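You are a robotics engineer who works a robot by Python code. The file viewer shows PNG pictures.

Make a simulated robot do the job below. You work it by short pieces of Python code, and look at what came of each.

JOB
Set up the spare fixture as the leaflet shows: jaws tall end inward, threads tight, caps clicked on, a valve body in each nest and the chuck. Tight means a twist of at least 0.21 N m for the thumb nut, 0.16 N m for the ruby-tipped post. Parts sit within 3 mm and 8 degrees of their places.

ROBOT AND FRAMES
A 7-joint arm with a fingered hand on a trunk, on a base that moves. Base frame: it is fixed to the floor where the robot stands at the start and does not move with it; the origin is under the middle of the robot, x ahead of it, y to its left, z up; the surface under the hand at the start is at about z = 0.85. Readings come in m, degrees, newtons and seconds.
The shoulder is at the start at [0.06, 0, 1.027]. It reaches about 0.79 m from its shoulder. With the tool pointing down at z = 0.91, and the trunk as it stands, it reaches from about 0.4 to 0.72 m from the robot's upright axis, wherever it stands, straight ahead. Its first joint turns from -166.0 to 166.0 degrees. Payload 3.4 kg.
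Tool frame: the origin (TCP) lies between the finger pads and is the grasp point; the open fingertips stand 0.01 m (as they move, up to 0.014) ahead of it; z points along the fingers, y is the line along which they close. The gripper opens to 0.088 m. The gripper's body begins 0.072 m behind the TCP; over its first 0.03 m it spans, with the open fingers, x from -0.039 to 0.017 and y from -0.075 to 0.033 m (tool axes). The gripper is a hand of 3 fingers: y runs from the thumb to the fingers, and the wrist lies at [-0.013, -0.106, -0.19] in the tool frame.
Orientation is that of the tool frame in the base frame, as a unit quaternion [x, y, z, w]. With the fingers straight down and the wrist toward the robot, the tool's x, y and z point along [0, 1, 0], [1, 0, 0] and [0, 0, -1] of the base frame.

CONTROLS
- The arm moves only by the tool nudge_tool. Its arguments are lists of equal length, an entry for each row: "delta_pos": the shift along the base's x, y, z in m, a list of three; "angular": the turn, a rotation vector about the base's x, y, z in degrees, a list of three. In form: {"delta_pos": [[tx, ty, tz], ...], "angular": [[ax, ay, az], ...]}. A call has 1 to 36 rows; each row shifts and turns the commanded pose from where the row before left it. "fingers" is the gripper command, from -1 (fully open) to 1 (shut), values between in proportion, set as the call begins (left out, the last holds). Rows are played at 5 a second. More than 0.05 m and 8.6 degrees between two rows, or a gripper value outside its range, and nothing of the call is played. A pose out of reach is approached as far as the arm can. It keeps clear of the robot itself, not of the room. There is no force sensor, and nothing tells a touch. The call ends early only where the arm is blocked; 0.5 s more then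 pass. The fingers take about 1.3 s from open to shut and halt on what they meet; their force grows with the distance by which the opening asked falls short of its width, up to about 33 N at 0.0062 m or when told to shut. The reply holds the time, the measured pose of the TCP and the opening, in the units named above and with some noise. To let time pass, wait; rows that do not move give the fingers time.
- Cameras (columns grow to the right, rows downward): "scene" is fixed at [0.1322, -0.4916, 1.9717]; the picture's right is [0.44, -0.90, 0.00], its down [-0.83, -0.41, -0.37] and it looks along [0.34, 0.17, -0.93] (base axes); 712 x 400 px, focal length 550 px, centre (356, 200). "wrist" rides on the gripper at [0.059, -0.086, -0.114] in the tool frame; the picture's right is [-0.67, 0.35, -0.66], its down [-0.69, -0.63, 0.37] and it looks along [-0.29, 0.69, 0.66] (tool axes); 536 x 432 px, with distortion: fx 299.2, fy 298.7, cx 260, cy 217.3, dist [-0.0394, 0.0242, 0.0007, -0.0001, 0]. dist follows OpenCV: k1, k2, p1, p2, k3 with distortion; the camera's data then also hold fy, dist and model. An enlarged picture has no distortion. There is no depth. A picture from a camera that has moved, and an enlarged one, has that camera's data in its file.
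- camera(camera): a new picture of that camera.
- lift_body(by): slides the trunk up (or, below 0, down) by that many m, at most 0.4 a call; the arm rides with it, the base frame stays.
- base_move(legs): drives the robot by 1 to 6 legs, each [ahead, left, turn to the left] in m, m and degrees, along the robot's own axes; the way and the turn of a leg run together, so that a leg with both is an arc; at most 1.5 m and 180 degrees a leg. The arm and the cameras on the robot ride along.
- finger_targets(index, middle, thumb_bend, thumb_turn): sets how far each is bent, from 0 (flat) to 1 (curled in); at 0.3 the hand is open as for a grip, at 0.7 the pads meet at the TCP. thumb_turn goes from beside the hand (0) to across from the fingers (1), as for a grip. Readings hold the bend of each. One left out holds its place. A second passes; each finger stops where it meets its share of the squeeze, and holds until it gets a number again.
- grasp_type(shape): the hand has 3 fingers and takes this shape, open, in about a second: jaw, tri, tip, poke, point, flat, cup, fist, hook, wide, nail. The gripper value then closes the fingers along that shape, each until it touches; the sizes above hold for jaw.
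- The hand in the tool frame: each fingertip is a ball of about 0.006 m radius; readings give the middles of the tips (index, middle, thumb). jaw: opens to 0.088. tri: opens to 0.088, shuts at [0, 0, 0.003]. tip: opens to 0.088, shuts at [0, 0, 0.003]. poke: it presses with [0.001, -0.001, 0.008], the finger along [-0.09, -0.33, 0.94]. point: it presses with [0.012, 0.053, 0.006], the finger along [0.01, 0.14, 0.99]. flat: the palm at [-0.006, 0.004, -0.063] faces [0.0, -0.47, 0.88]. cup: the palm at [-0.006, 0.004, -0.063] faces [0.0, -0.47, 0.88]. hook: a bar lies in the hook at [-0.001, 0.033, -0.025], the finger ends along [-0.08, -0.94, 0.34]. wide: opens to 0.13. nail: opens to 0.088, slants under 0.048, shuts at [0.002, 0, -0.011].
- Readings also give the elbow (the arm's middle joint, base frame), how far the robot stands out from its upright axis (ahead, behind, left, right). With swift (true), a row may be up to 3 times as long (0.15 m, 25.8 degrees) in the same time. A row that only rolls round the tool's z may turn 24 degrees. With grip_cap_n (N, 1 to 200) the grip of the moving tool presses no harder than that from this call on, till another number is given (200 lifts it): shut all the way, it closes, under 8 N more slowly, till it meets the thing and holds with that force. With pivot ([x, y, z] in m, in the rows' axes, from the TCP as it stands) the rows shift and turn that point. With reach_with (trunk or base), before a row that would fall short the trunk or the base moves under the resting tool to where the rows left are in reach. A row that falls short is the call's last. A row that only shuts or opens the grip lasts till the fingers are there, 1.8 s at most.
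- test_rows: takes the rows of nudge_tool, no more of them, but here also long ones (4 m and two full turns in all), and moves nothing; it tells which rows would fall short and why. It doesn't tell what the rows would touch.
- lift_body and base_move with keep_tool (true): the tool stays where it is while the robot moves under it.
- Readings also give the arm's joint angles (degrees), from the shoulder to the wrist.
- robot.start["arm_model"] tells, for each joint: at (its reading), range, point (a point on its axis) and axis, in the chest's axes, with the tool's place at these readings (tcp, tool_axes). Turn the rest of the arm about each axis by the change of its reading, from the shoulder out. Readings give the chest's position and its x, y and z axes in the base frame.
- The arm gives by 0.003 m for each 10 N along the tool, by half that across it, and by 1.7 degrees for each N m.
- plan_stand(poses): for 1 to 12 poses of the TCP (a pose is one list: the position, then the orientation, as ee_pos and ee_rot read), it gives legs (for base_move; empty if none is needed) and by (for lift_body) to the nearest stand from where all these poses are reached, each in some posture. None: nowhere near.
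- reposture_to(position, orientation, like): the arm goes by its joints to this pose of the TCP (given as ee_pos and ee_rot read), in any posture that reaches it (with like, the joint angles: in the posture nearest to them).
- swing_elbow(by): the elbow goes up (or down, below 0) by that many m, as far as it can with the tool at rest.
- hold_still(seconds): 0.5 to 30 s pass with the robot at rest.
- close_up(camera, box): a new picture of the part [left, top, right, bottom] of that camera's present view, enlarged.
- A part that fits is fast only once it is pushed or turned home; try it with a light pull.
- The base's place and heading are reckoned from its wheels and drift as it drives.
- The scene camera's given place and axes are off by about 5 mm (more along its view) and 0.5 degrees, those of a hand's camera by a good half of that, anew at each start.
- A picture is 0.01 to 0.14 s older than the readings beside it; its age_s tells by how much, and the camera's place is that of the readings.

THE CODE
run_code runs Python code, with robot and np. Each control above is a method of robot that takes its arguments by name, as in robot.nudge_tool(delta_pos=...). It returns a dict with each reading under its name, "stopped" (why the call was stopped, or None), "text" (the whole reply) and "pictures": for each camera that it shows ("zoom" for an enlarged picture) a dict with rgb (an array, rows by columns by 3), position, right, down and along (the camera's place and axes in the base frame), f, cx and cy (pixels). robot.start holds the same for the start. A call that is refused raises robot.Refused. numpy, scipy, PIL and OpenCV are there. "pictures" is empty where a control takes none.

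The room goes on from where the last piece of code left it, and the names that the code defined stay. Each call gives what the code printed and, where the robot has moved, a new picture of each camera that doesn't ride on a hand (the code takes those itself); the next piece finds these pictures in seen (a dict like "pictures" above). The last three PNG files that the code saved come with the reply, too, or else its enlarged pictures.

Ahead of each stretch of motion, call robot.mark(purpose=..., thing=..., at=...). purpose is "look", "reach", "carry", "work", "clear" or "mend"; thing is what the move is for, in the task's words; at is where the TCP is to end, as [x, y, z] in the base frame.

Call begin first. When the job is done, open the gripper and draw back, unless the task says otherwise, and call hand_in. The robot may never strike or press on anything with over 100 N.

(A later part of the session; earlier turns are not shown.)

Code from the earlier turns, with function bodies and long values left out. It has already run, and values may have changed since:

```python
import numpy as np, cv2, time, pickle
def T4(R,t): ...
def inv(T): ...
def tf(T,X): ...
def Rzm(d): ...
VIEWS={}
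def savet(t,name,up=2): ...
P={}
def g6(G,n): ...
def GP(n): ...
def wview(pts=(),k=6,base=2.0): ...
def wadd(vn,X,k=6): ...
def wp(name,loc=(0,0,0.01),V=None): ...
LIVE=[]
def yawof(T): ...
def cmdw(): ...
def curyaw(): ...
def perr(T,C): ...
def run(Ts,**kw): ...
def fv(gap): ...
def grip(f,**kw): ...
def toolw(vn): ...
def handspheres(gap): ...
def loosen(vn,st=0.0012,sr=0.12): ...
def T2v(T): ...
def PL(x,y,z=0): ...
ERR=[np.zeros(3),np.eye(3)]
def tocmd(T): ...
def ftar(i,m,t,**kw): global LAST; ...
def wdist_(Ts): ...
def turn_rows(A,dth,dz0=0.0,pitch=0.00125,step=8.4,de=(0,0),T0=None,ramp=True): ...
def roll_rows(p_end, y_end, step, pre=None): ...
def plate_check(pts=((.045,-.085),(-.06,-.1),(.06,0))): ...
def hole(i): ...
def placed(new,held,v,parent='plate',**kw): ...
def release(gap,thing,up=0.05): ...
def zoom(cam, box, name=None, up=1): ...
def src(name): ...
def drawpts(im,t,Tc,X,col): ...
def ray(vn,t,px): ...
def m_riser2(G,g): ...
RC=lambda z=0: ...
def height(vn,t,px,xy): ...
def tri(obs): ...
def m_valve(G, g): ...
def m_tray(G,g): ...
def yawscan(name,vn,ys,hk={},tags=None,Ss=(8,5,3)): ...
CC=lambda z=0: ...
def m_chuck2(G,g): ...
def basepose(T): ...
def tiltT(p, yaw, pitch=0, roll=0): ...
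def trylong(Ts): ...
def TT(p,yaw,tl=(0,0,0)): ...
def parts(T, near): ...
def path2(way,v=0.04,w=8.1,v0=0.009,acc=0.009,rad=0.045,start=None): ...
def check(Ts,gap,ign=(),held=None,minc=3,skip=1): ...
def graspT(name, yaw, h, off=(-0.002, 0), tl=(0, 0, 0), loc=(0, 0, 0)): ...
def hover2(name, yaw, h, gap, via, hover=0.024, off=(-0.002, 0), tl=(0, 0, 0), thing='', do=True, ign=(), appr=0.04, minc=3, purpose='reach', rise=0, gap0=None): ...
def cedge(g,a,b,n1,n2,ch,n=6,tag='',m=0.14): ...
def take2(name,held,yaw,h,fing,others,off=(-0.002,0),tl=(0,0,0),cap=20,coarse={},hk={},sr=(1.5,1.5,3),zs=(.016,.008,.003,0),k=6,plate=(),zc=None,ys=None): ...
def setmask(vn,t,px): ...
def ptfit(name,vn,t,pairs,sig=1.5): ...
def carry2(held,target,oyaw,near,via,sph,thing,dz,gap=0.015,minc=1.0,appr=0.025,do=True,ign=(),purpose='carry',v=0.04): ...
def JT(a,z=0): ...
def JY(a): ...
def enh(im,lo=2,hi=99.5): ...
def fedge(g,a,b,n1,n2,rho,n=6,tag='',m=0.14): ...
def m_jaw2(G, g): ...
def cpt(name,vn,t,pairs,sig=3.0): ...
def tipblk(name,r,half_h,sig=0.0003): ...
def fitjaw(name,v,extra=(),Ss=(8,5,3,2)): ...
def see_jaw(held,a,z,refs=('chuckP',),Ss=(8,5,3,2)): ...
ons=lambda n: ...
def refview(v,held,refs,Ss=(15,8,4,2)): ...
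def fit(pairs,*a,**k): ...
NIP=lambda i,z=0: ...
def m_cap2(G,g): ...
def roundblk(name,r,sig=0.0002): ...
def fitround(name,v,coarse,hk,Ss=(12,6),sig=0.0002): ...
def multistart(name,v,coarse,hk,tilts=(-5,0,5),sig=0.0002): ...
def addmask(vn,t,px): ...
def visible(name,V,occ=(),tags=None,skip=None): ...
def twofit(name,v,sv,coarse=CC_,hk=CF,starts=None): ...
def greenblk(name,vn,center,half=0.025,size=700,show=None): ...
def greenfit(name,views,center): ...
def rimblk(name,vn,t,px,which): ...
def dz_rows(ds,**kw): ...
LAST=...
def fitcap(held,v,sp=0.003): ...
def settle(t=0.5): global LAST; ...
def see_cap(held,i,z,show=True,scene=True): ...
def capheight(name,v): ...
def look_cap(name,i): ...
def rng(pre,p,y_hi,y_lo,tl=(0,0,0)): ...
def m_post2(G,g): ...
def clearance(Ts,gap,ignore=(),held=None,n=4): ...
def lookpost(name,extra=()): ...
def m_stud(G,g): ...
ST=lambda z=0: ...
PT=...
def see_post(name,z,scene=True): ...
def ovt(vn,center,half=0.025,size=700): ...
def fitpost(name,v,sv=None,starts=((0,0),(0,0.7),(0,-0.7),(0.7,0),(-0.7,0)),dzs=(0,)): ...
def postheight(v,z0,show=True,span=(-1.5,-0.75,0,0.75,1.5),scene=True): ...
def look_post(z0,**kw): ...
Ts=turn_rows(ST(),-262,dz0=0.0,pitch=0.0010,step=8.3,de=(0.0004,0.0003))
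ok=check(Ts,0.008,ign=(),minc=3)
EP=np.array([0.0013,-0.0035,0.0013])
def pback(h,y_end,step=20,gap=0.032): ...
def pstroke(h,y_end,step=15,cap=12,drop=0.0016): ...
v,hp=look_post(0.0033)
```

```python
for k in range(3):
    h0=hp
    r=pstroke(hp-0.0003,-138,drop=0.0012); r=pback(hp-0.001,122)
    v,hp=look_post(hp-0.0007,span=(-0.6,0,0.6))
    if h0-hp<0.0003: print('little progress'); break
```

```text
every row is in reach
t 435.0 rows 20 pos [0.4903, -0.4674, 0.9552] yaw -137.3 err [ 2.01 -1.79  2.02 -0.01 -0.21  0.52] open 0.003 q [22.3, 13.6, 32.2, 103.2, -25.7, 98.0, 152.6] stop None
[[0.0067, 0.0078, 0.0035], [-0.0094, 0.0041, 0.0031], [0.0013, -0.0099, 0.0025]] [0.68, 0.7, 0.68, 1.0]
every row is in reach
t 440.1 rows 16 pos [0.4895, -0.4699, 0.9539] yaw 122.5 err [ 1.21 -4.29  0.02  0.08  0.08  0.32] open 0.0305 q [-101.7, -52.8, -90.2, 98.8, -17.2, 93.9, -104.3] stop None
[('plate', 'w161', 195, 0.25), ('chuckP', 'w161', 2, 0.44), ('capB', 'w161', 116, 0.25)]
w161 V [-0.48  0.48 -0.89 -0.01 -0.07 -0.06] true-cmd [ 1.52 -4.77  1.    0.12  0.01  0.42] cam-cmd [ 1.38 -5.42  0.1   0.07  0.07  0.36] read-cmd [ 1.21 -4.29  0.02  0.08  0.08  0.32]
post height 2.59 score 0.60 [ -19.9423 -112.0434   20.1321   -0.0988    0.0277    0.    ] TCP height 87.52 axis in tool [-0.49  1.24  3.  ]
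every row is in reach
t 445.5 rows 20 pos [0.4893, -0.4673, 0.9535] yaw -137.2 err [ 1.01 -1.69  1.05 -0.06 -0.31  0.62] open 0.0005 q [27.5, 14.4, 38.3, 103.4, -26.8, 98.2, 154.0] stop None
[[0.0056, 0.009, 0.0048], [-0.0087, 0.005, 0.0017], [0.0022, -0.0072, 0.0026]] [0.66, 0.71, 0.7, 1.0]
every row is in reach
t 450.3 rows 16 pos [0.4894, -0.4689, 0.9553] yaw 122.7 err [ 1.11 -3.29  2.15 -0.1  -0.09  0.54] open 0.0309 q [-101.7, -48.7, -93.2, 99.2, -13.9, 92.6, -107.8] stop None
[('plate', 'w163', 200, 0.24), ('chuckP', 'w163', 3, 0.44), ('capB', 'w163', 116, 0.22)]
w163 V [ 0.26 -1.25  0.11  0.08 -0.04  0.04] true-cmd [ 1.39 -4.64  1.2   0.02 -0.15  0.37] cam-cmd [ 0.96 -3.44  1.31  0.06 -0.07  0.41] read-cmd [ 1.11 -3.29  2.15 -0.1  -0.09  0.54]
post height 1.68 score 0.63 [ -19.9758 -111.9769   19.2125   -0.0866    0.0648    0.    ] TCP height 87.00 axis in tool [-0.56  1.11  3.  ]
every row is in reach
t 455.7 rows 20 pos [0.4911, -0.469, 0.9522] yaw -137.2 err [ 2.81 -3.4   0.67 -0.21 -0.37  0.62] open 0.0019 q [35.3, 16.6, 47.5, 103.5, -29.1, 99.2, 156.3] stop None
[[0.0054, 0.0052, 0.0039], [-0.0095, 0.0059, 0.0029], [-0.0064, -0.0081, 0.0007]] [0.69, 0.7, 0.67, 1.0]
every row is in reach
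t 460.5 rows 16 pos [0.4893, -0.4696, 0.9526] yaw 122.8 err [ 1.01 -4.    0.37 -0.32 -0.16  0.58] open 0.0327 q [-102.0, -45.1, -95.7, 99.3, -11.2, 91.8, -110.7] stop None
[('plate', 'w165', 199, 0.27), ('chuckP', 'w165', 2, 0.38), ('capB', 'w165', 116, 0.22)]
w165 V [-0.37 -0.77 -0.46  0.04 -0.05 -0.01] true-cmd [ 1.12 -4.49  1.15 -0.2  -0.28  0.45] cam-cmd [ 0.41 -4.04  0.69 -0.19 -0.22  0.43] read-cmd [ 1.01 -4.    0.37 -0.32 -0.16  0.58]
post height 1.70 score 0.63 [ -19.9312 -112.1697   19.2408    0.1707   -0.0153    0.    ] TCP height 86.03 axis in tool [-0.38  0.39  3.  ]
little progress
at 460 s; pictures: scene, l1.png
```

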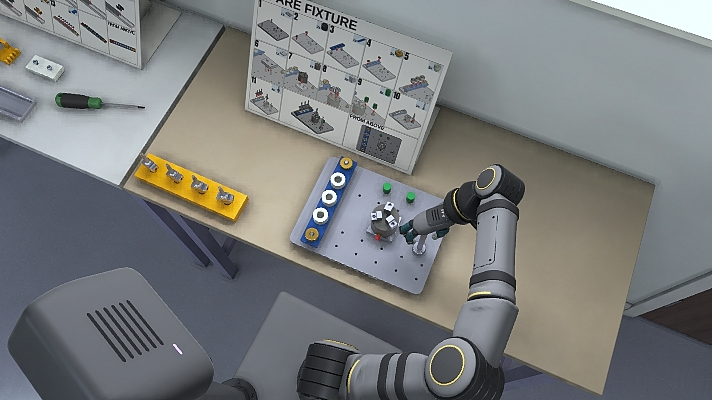

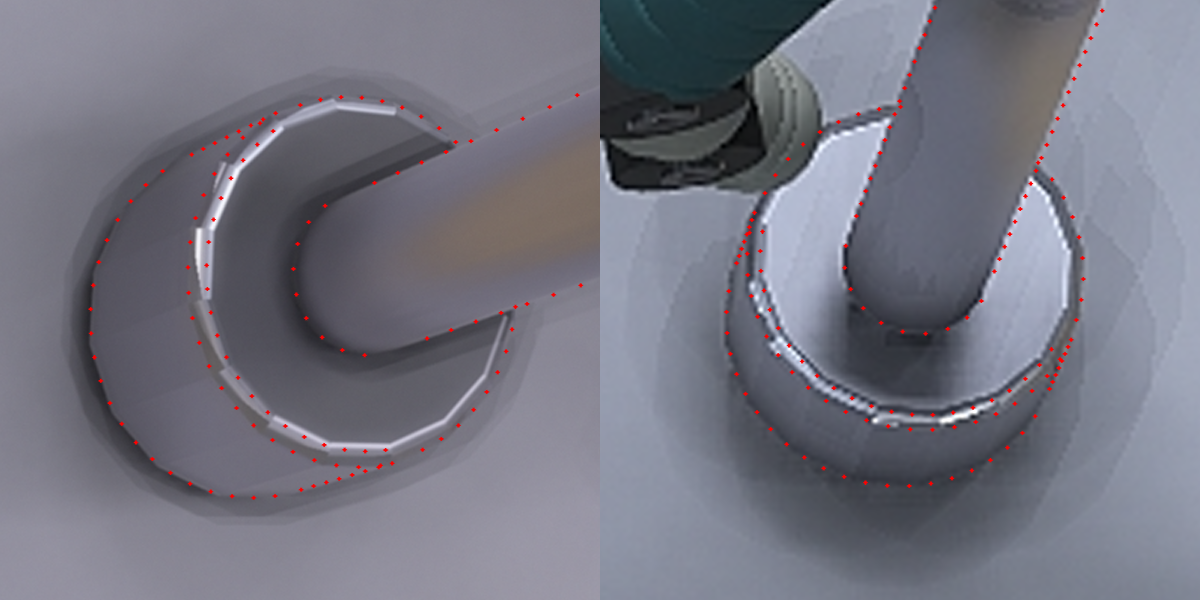

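```python
def hnorm():
    o=g6(GP,'postP'); return (o[2]-P['pl.h'])+(o[1]+0.1121)/0.55
print('normalised height',hnorm()*1000)
def vstroke(h,dth,fing=(0.68,0.68,0.70),off=(-0.0022,0.0018),dz0=-0.0008,de=(0.0,0.0011),cap=20):
    y=curyaw(); R=TT([0,0,0],y)[:3,:3]; Tg=T4(R,ST(h+0.0855)-R@[off[0],off[1],0]-ERR[0]); print(perr(Tg,cmdw()))
    run([Tg],grip_cap_n=cap,fingers=fv(0.022)); ftar(*fing)
    Ts=turn_rows(ST(),dth,dz0=dz0,pitch=0.0010,step=8.4,de=de)
    if not check(Ts,0.008): raise RuntimeError('not run')
    r=run(Ts); print(r['fingertips'],r['bend']); return r
r=vstroke(0.0016,-258)
r=pback(0.0009,122); settle()
v,hp=look_post(0.001,span=(-0.6,0,0.6)); print('normalised height',hnorm()*1000)
```

```text
normalised height 1.5767791190290987
[-0.7311 -1.7025  1.0713  0.      0.      0.    ]
t 461.2 rows 1 pos [0.4882, -0.4696, 0.9538] yaw 122.6 err [ 0.64 -2.29  0.5  -0.29 -0.27  0.43] open 0.0218 q [-101.6, -45.0, -95.4, 99.3, -11.1, 92.1, -110.7] stop None
t 462.6 open 0.0021 tips [[0.0055, 0.0085, 0.0033], [-0.0088, 0.0081, 0.0028], [-0.0001, -0.008, 0.0031]] bend [0.68, 0.68, 0.69, 1.0] centre [-1.46  1.66] 9.76
[('jawA', (37.2, 24.3, 26)), ('chuckP', (43.6, 23.7, 26)), ('jawB', (54.0, 7.3, 5)), ('jawC', (58.8, 5.7, 5)), ('plate', (67.0, 30.0, 0))] 0.251 0.417
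32 every row is in reach
t 469.8 rows 32 pos [0.4932, -0.4691, 0.9542] yaw -135.4 err [ 1.91 -3.06  2.42 -0.01 -0.21  0.41] open 0.0 q [39.3, 18.0, 52.9, 103.2, -31.3, 100.0, 155.9] stop None
[[0.0052, 0.0083, 0.0033], [-0.0092, 0.0094, 0.004], [0.0037, -0.006, 0.0022]] [0.67, 0.66, 0.68, 1.0]
every row is in reach
t 474.6 rows 16 pos [0.4894, -0.4686, 0.9553] yaw 122.9 err [ 1.11 -3.    2.84 -0.06  0.16  0.69] open 0.0315 q [-103.6, -40.7, -100.1, 98.8, -7.1, 91.8, -114.5] stop None
settled [[0.0053, 0.0224, 0.0031], [-0.0093, 0.0218, 0.003], [-0.0001, -0.0228, 0.0034]] [0.56, 0.56, 0.56, 1.0] [ 1.11 -2.8   2.94 -0.2   0.24  0.69]
[('plate', 'w167', 202, 0.26), ('chuckP', 'w167', 3, 1.2), ('capB', 'w167', 116, 0.22)]
w167 V [-0.47 -1.6   0.14  0.07 -0.11  0.02] true-cmd [ 1.53 -3.68  2.14 -0.16  0.2   0.7 ] cam-cmd [ 0.28 -2.59  2.28 -0.17  0.33  0.73] read-cmd [ 1.11 -2.8   2.94 -0.2   0.24  0.69]
post height 1.32 score 0.62 [ -19.8801 -112.0828   18.8609   -0.0659    0.0224    0.    ] TCP height 87.24 axis in tool [0.08 0.23 3.  ]
normalised height 1.3549847865673816
at 475 s; pictures: scene, l1.png
```

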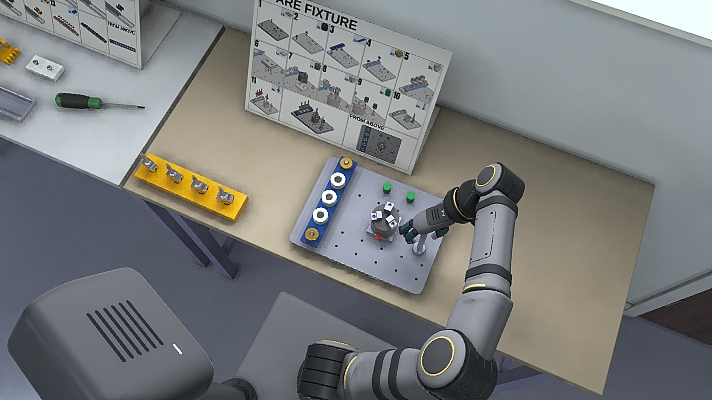

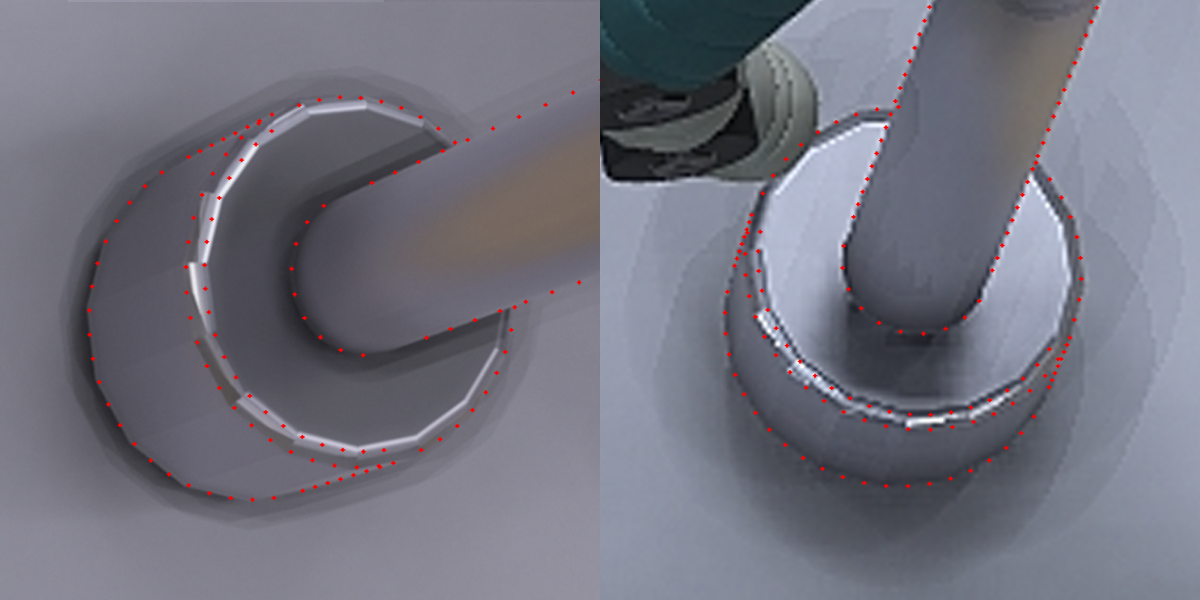

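```python
EP=np.array([0.0014,-0.0036,0.0016])
r=pstroke(0.0012,-136,cap=16,drop=0.0006)
v,hp=look_post(0.0008,span=(-0.6,0,0.6)); print(g6(GP,'postP')*[1e3,1e3,1e3,1,1,1]); savet(VIEWS[v]['tiles'][3],'l2.png',1.4)
```

```text
every row is in reach
t 481.1 rows 20 pos [0.4894, -0.4675, 0.9528] yaw -135.2 err [ 1.21 -1.99  1.14  0.14 -0.15  0.63] open 0.0042 q [46.4, 20.7, 62.0, 104.2, -33.4, 101.3, 158.8] stop None
[[0.0023, 0.0103, 0.0034], [-0.0083, 0.0019, 0.0018], [0.0038, -0.0079, 0.0017]] [0.68, 0.71, 0.68, 1.0]
[('plate', 'w169', 116, 0.28), ('chuckP', 'w169', 22, 0.41)]
w169 V [ 0.95 -0.27 -0.6   0.02  0.19 -0.11] true-cmd [ 1.87 -2.45  1.67  0.07 -0.22  0.63] cam-cmd [ 1.02 -1.95  1.07  0.19 -0.06  0.52] read-cmd [ 1.21 -1.99  1.14  0.14 -0.15  0.63]
post height 0.62 score 0.61 [ -19.8549 -111.9794   18.1548   -0.0597   -0.1035    0.    ] TCP height 85.97 axis in tool [0.35 1.22 3.  ]
[ -19.8549 -111.9794   18.1548   -0.0597   -0.1035    0.    ]
at 481 s; pictures: scene, l1.png, l2.png
```

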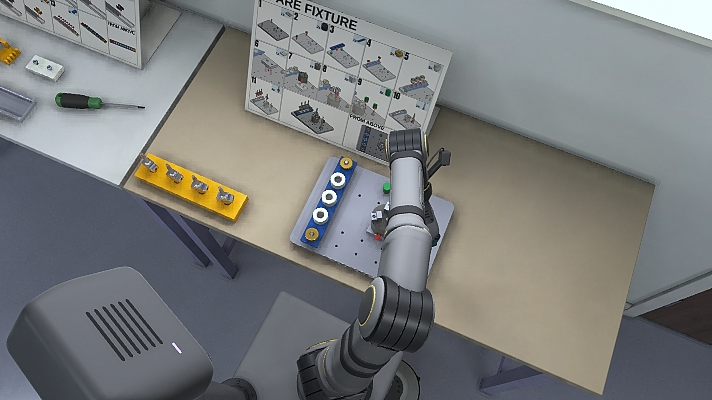

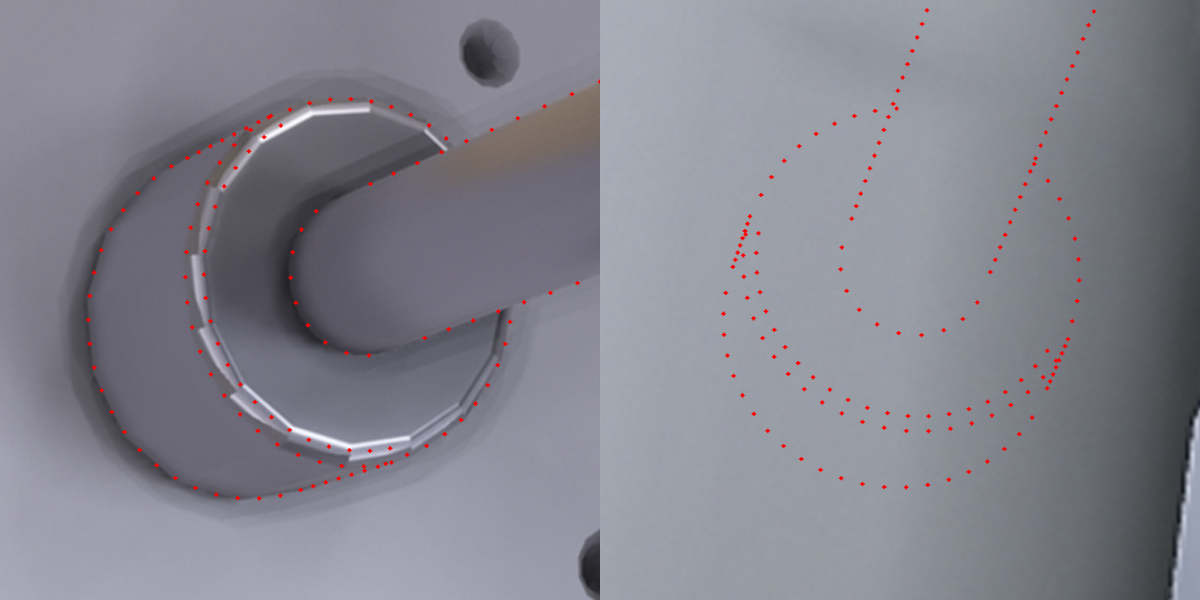

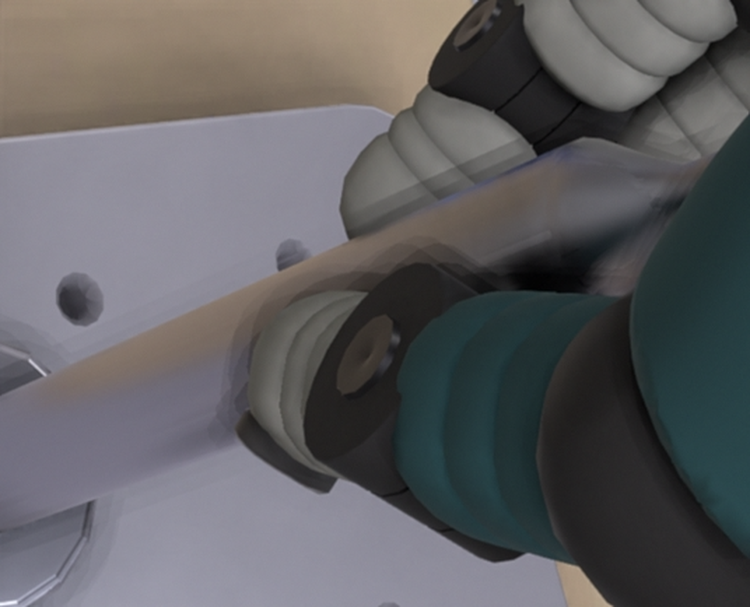

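```python
r=pback(0.0006,122); settle()
v,hp=look_post(0.0006,span=(-0.6,0,0.6)); print('normalised height',hnorm()*1000)
EP=np.array([0.0014,-0.0035,0.0016])
r=pstroke(0.0005,-136,cap=16,drop=0.0005)
v,hp=look_post(0.0001,span=(-0.6,0,0.6)); savet(VIEWS[v]['tiles'][3],'l2.png',1.4)
```

```text
every row is in reach
t 486.0 rows 16 pos [0.4895, -0.4691, 0.9537] yaw 123.0 err [ 1.31 -3.59  1.84  0.01 -0.06  0.8 ] open 0.033 q [-104.3, -37.2, -103.3, 99.1, -4.1, 91.1, -117.8] stop None
settled [[0.0047, 0.0222, 0.0031], [-0.0083, 0.0221, 0.0032], [0.0004, -0.0233, 0.0024]] [0.56, 0.56, 0.54, 1.0] [ 1.31 -3.49  1.84 -0.07 -0.2   0.8 ]
[('plate', 'w171', 202, 0.29), ('chuckP', 'w171', 1, 0.1), ('capB', 'w171', 116, 0.27)]
w171 V [ 0.63 -0.24  0.48  0.02 -0.1  -0.07] true-cmd [ 1.28 -4.13  2.02 -0.13 -0.14  0.66] cam-cmd [ 1.69 -3.58  2.5  -0.16 -0.05  0.59] read-cmd [ 1.31 -3.49  1.84 -0.07 -0.2   0.8 ]
post height 0.49 score 0.61 [ -19.9588 -112.0343   18.0252   -0.0638    0.0114    0.    ] TCP height 86.52 axis in tool [-0.33  0.43  3.  ]
normalised height 0.6074342065584024
every row is in reach
t 492.7 rows 20 pos [0.4943, -0.4672, 0.9543] yaw -134.8 err [ 6.11 -1.6   3.24  0.05 -0.36  1.03] open 0.0 q [46.5, 21.2, 62.6, 103.6, -34.1, 101.6, 159.0] stop None
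[[0.0048, 0.0008, 0.0024], [-0.0107, 0.0054, 0.0062], [0.0023, -0.0056, 0.0015]] [0.72, 0.67, 0.68, 1.0]
[('plate', 'w173', 111, 0.25), ('chuckP', 'w173', 23, 0.27)]
w173 V [ 1.32 -0.2   0.71 -0.01  0.18  0.01] true-cmd [ 5.49 -2.84  2.98 -0.12 -0.6   0.97] cam-cmd [ 4.41 -2.04  3.69  0.02 -0.48  0.99] read-cmd [ 6.11 -1.6   3.24  0.05 -0.36  1.03]
post height 0.32 score 0.60 [ -19.9463 -111.987    17.859     0.0712   -0.0492    0.    ] TCP height 86.68 axis in tool [-2.45  3.58  2.96]
at 493 s; pictures: scene, l1.png, l2.png
```

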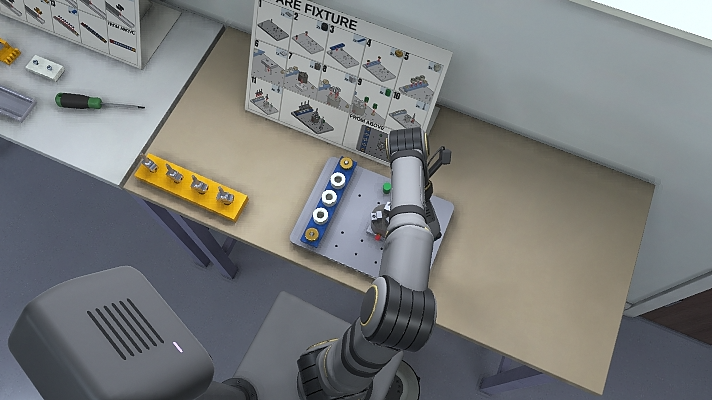

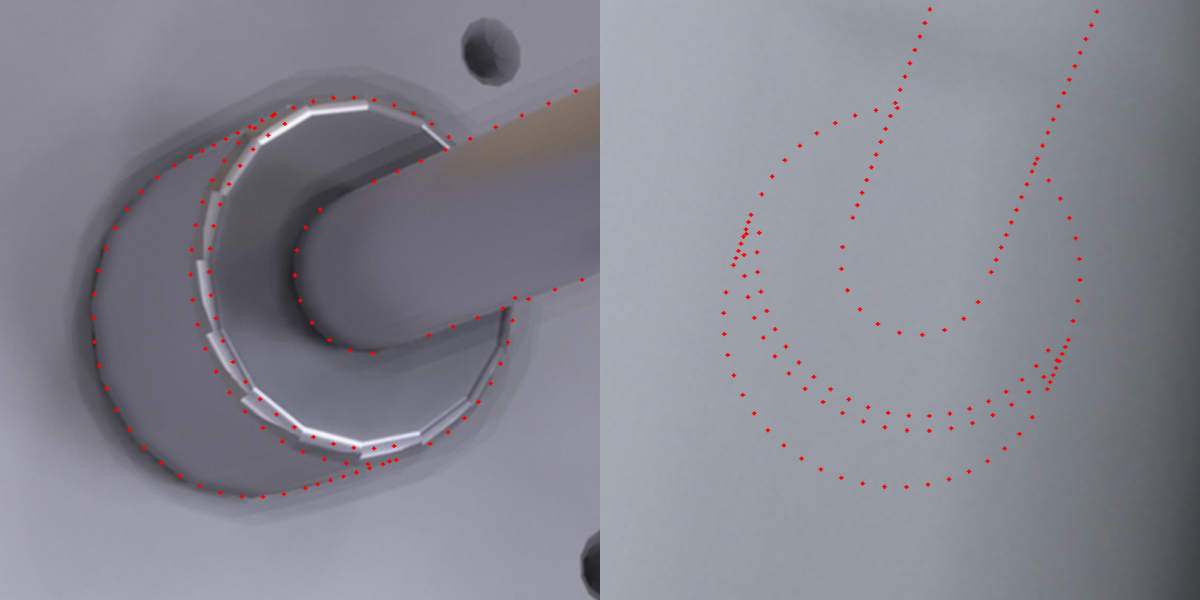

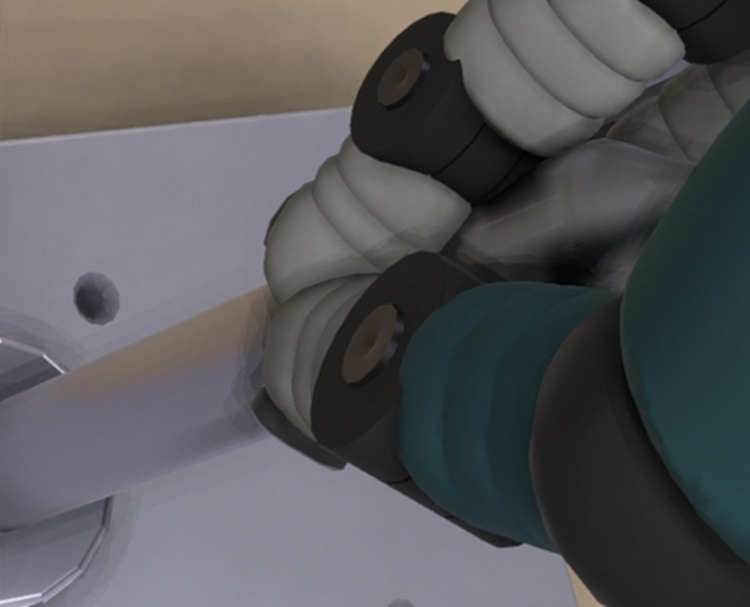

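```python
yaw_loaded=yawof(toolw(v)); r=grip(fv(0.044)); settle()
for j,x in enumerate([-0.01987,-0.11195,P['pl.h']+0.0002,0,0]): P['postP.%d'%j]=x
if 'postP' not in LIVE: LIVE.append('postP')
TH=31.0
def baseT(yaw,H=0.0155,xh=0.0017,yh=0.0,th=TH):
    # hand leaning toward its -x side; the post's axis passes xh, yh from the TCP (level axes of the hand)
    return TT(ST(H)-Rzm(yaw)@[yh,xh,0],yaw,(th,0,0))
T=baseT(0); print('post axis in tool',T[:3,:3].T@[0,0,1])
for y in (125,110,95,80,60,30,10,0,-10):
    T=baseT(y); print(y,[(k,d[0],d[2]) for k,d in clearance([T],0.044,n=4)],[(k,d[0],d[2]) for k,d in clearance([T],0.02,('postP','plate'),n=2)],wdist_([T]))
top=ST(0.086)-EP
for ye in (10,0,-10):
    Ts=[TT(top,y) for y in np.linspace(-130,90,9)]+[TT(top,95,(TH,0,0)),tocmd(baseT(95,0.05)),tocmd(baseT(95))]+[tocmd(baseT(y)) for y in np.linspace(85,ye,8)]
    print(ye,trylong(Ts).split('\n')[0][:400])
print(plate_check(((-.06,.03),(-.06,-.05),(.06,0.03))))
```

```text
t 493.9 rows 1 pos [0.4891, -0.4686, 0.9533] yaw -134.9 err [ 0.91 -3.    2.24 -0.12 -0.16  0.88] open 0.0449 q [46.5, 20.9, 62.2, 104.1, -33.7, 101.5, 158.7] stop None
tips [[0.0053, 0.0274, 0.0019], [-0.0098, 0.0281, 0.0031], [-0.0006, -0.0289, 0.0023]] bend [0.5, 0.5, 0.5, 1.0]
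settled [[0.0053, 0.0274, 0.0019], [-0.0098, 0.0281, 0.0031], [-0.0006, -0.0289, 0.0023]] [0.5, 0.5, 0.5, 1.0] [ 0.91 -2.9   2.24 -0.07 -0.06  0.88]
post axis in tool [ 0.515   0.     -0.8572]
125 [('chuckP', -1.6, 21), ('jawA', -0.2, 21), ('plate', 1.7, 12), ('postP', 8.3, 24)] [('chuckP', 0.9, 21), ('jawA', 2.7, 21)] 0.469
110 [('chuckP', -0.1, 18), ('plate', 1.7, 12), ('postP', 8.3, 24), ('jawA', 9.7, 20)] [('chuckP', 5.6, 18), ('jawA', 13.2, 9)] 0.465
95 [('plate', 1.7, 12), ('chuckP', 7.4, 18), ('jawA', 7.8, 6), ('postP', 8.3, 24)] [('chuckP', 13.3, 18), ('jawA', 13.4, 6)] 0.454
80 [('plate', 1.7, 12), ('postP', 8.3, 24), ('chuckP', 10.8, 6), ('jawA', 12.2, 6)] [('chuckP', 16.6, 6), ('jawA', 17.3, 6)] 0.436
60 [('plate', 1.7, 12), ('postP', 8.3, 24), ('table', 19.2, 12), ('chuckP', 20.6, 6)] [('table', 19.2, 12), ('chuckP', 25.1, 6)] 0.402
30 [('plate', 1.7, 12), ('postP', 8.3, 24), ('table', 19.2, 12), ('riserP', 35.3, 0)] [('table', 19.2, 12), ('riserP', 40.6, 0)] 0.336
10 [('plate', 1.7, 12), ('postP', 8.3, 24), ('table', 19.2, 12), ('riserP', 44.2, 0)] [('table', 19.2, 12), ('riserP', 45.5, 0)] 0.284
0 [('plate', 1.7, 12), ('postP', 8.3, 24), ('table', 19.2, 12), ('riserP', 49.1, 0)] [('table', 19.2, 12), ('riserP', 48.2, 0)] 0.257
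-10 [('plate', 1.7, 12), ('postP', 8.3, 24), ('table', 19.2, 12), ('riserP', 48.2, 24)] [('table', 19.2, 12), ('riserP', 47.9, 24)] 0.232
10 every row is in reach
0 every row is in reach
-10 every row is in reach
('ptmp', 's175') n 97 / 180 med|r| 0.05 px inl 0.96
plate moved [-0.0223 -0.0049  0.      0.      0.     -0.0066]
s175
at 494 s; pictures: scene, 1621_zoom.png, 1622_zoom.png, 1623_zoom.png
```

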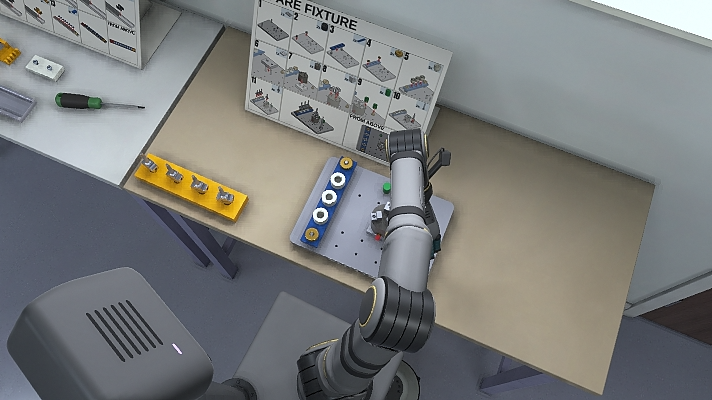

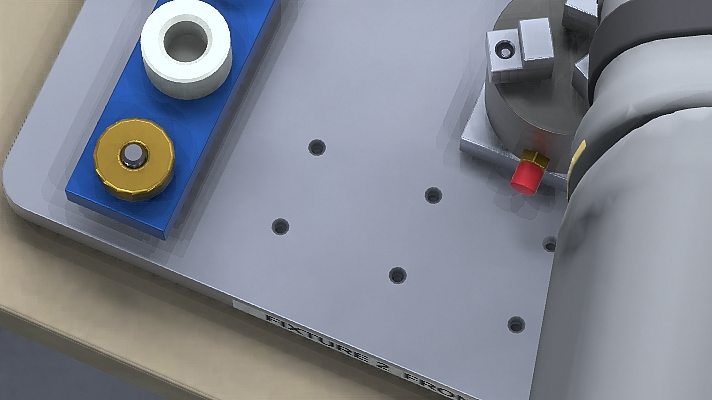

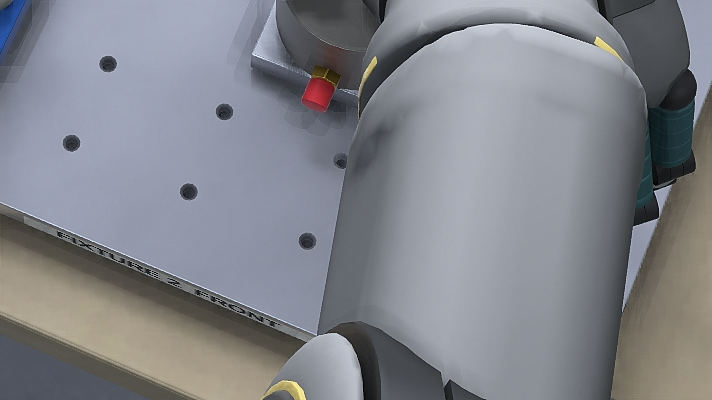

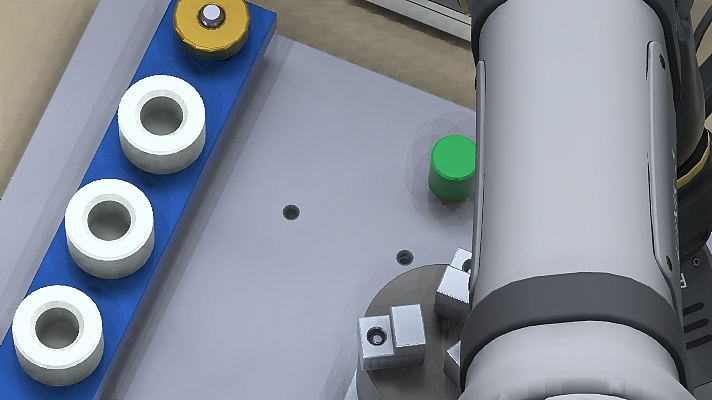

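```python
top=ST(0.086)-EP
Ts=roll_rows(top,42,20,pre=top)
ERR[0]=np.array([0.0014,-0.0036,0.0015]); ERR[1]=Rzm(0.5)
g1=baseT(68,0.024)[:3,3]-ERR[0]
Ts2=path2([(top+[0,0,-0.004],64,(TH,0,0)),(g1,67.5,(TH,0,0))],v=0.025,v0=0.012,acc=0.008,rad=0.012,start=(top,42,np.zeros(3)))
print([(k,d) for k,d in clearance(Ts2,0.044,n=4)])
S_=handspheres(0.044); 
for T in Ts2: 
    Q=tf(T4(T[:3,:3],T[:3,3]+ERR[0]),S_[14-14:,:3]); ru=ST(0.1275); d=np.linalg.norm(Q-ru,axis=1)-S_[:,3]-0.0034; print(round(d.min()*1000,1),d.argmin(),np.round(tf(inv(T),ru-ERR[0])*1000),end='; ')
if check(Ts+Ts2,0.044,minc=5):
    robot.mark(purpose='reach',thing='ruby-tipped post',at=list(map(float,baseT(68)[:3,3])))
    r=run(Ts+Ts2); print(r['elbow']); settle()
    v=wview([],k=5); loosen(v,.0008,.07)
    for z,k in ((.008,5),(.045,4),(.08,4)): wadd(v,ST(z),k)
    for X in PT+[PL(-.08,-.13),PL(-.08,-.04),PL(.045,-.04),wp('capB')]: wadd(v,X,4.5)
    refview(v,'postP',['chuckP','capB']); hp=postheight(v,0.0002,span=(-0.6,0,0.6)); savet(VIEWS[v]['tiles'][0],'l2.png',1.5)
```

```text
[('postP', (5.8, 8.0, 24)), ('plate', (8.7, 8.0, 12)), ('chuckP', (12.6, 8.0, 6)), ('jawA', (15.6, 7.7, 5))]
14.6 33 [  2.   0. -42.]; 15.0 33 [  6.   0. -42.]; 16.1 33 [ 10.   0. -42.]; 17.9 33 [ 15.   0. -42.]; 20.2 33 [ 20.   0. -42.]; 22.7 10 [ 27.   0. -45.]; 23.1 36 [ 39.   0. -64.]; 28.5 36 [ 49.  -0. -79.]; 33.9 36 [ 55.  -0. -88.]; [('postP', (5.8, 18.0, 24)), ('plate', (8.7, 18.0, 12)), ('chuckP', (12.6, 18.0, 6)), ('jawA', (15.6, 17.7, 5)), ('riserP', (22.1, 18.0, 0))] 0.252 0.415
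20 every row is in reach
t 498.9 rows 20 pos [0.4907, -0.4684, 0.8925] yaw 68.0 err [ 0.88 -2.29  2.64  0.34  0.05  0.31] open 0.0449 q [-108.5, -42.7, -120.8, 101.2, 6.1, 77.0, -72.7] stop None
[0.2656, -0.5975, 1.1746]
settled [[0.0053, 0.0274, 0.0019], [-0.0096, 0.029, 0.0029], [-0.0006, -0.0289, 0.0023]] [0.5, 0.5, 0.5, 1.0] [ 1.08 -2.19  2.54  0.18  0.08  0.59]
[('plate', 'w176', 192, 0.28), ('chuckP', 'w176', 39, 0.42)]
w176 V [-0.73 -0.09 -0.91 -0.02 -0.04  0.13] true-cmd [ 1.35 -3.85  2.04  0.18 -0.    0.43] cam-cmd [ 0.38 -3.35  1.63  0.24  0.01  0.56] read-cmd [ 1.08 -2.19  2.54  0.18  0.08  0.59]
post height 0.17 score 0.66 [ -19.8762 -111.9492   17.7042    0.1034    0.0407    0.    ] TCP height 24.54 axis in tool [-0.07  0.21  3.46]
at 499 s; pictures: scene, l1.png, l2.png
```

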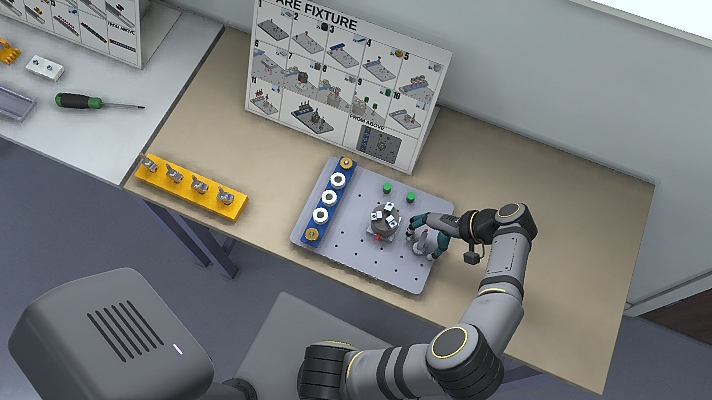

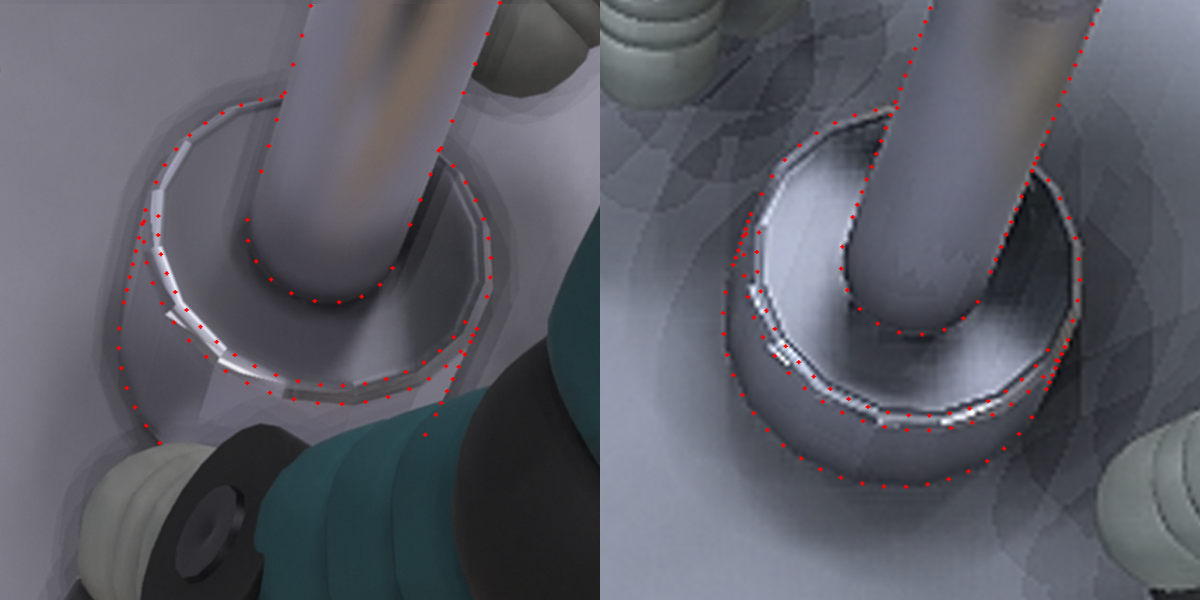

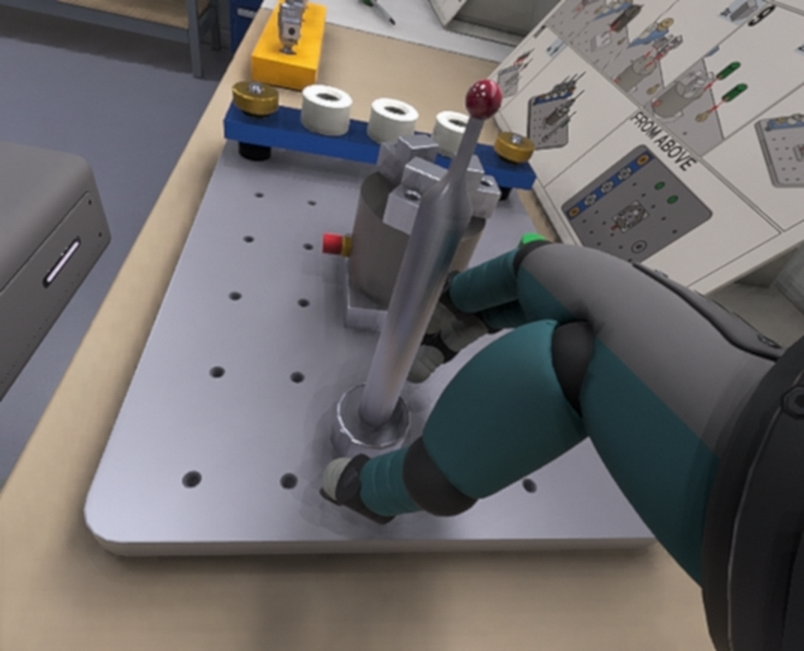

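```python
for n in ['baseT','tocmd','run','grip','ftar','settle','look_post','postheight','plate_check','turn_rows','path2','check','trylong','TT','parts','cmdw','curyaw']:
    try:
        src(n)
    except Exception as e:
        print(n,'ERR',e)
    print('-----')
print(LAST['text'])
```

```text
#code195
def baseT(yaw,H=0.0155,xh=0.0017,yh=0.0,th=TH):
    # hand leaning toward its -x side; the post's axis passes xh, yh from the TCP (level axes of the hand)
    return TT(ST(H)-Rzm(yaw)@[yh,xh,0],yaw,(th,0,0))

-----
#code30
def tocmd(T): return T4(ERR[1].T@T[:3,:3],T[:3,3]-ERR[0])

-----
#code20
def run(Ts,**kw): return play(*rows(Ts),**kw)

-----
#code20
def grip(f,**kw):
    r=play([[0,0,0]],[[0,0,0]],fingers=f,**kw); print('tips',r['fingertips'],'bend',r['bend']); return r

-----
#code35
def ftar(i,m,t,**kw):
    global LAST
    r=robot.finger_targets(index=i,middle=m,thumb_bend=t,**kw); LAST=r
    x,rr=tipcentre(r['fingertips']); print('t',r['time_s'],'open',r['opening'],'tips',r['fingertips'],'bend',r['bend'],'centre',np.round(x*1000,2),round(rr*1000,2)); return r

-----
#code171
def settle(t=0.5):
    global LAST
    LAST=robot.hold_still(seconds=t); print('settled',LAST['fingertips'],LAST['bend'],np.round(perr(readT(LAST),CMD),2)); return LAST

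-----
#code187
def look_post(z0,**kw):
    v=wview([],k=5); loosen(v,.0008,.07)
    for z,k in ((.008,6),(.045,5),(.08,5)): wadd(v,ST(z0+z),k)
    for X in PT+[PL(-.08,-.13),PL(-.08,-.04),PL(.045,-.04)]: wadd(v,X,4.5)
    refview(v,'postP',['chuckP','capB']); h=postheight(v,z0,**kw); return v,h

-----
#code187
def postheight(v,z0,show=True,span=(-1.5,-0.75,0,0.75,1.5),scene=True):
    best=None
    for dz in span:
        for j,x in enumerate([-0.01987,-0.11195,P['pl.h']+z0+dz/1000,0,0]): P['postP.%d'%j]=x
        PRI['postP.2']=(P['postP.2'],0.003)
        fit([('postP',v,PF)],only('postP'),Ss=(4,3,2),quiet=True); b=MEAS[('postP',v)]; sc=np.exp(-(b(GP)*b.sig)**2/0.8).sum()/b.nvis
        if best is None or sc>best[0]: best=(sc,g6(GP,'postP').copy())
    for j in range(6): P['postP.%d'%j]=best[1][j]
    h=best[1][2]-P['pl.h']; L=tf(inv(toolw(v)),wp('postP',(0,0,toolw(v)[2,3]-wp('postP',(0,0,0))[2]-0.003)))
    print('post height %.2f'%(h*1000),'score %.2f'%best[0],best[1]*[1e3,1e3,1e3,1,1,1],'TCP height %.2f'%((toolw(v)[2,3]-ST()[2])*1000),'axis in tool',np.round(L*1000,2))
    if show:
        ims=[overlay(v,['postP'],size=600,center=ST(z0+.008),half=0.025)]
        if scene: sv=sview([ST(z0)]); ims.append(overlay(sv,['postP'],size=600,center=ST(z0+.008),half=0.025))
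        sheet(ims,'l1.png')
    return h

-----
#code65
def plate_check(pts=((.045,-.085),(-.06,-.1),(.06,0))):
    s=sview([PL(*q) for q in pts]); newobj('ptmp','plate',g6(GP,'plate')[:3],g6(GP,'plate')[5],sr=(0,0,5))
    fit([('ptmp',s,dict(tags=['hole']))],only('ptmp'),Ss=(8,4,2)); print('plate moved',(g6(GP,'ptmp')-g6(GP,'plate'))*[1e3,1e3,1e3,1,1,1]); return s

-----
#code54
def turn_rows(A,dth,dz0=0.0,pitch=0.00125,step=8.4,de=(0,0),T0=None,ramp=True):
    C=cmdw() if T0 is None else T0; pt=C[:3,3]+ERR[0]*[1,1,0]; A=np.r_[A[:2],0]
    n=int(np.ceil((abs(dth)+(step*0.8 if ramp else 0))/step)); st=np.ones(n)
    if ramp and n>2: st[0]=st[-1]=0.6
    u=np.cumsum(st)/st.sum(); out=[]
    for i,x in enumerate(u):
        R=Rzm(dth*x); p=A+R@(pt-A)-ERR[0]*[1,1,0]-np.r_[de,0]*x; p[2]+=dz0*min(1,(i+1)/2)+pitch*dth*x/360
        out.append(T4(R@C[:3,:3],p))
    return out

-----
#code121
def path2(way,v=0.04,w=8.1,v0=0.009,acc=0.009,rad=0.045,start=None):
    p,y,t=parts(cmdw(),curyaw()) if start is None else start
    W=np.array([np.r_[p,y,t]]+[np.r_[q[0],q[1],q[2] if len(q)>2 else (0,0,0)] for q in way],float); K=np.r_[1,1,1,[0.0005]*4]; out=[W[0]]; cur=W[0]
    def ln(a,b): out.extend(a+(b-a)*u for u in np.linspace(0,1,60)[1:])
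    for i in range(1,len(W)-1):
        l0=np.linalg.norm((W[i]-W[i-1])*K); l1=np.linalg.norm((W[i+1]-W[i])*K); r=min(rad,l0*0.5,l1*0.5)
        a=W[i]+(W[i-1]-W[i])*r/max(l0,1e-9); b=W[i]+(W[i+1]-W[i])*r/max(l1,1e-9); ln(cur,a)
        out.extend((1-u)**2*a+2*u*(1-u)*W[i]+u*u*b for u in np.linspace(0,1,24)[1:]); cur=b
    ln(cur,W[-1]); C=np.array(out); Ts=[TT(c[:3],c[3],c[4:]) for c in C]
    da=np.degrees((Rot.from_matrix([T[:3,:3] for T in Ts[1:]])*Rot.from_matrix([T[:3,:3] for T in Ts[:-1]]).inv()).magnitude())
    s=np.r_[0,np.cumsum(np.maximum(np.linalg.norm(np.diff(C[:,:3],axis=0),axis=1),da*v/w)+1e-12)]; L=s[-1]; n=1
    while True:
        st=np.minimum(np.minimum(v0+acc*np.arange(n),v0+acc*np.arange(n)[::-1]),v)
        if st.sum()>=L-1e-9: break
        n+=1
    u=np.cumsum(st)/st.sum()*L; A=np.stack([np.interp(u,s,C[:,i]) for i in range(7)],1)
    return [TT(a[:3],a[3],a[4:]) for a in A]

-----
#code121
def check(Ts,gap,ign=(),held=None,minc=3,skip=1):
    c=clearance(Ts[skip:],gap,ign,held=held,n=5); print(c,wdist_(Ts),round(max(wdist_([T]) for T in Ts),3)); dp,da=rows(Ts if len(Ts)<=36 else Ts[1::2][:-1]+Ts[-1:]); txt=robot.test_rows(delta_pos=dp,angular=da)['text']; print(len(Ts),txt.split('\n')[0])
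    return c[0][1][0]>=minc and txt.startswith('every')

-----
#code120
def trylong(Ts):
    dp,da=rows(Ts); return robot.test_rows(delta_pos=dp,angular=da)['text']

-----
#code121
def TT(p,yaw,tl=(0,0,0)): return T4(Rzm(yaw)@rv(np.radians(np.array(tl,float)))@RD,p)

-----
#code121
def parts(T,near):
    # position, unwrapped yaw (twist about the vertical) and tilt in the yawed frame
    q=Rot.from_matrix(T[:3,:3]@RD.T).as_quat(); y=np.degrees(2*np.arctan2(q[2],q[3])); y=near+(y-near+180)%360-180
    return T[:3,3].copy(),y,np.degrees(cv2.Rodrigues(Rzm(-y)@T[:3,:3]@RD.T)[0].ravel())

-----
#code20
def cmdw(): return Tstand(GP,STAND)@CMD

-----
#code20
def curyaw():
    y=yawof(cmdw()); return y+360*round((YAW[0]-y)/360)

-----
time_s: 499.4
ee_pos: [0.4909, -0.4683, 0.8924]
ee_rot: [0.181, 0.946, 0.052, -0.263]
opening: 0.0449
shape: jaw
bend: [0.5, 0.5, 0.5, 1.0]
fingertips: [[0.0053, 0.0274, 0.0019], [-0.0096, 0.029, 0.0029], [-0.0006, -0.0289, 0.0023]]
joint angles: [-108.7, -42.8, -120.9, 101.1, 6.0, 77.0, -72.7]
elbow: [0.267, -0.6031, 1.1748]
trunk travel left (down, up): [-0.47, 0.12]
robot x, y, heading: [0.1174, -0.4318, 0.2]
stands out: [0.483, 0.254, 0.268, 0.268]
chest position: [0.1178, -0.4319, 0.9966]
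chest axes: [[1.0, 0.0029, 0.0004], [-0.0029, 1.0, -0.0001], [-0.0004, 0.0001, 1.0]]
at 499 s; pictures: none, as the robot has not moved
```

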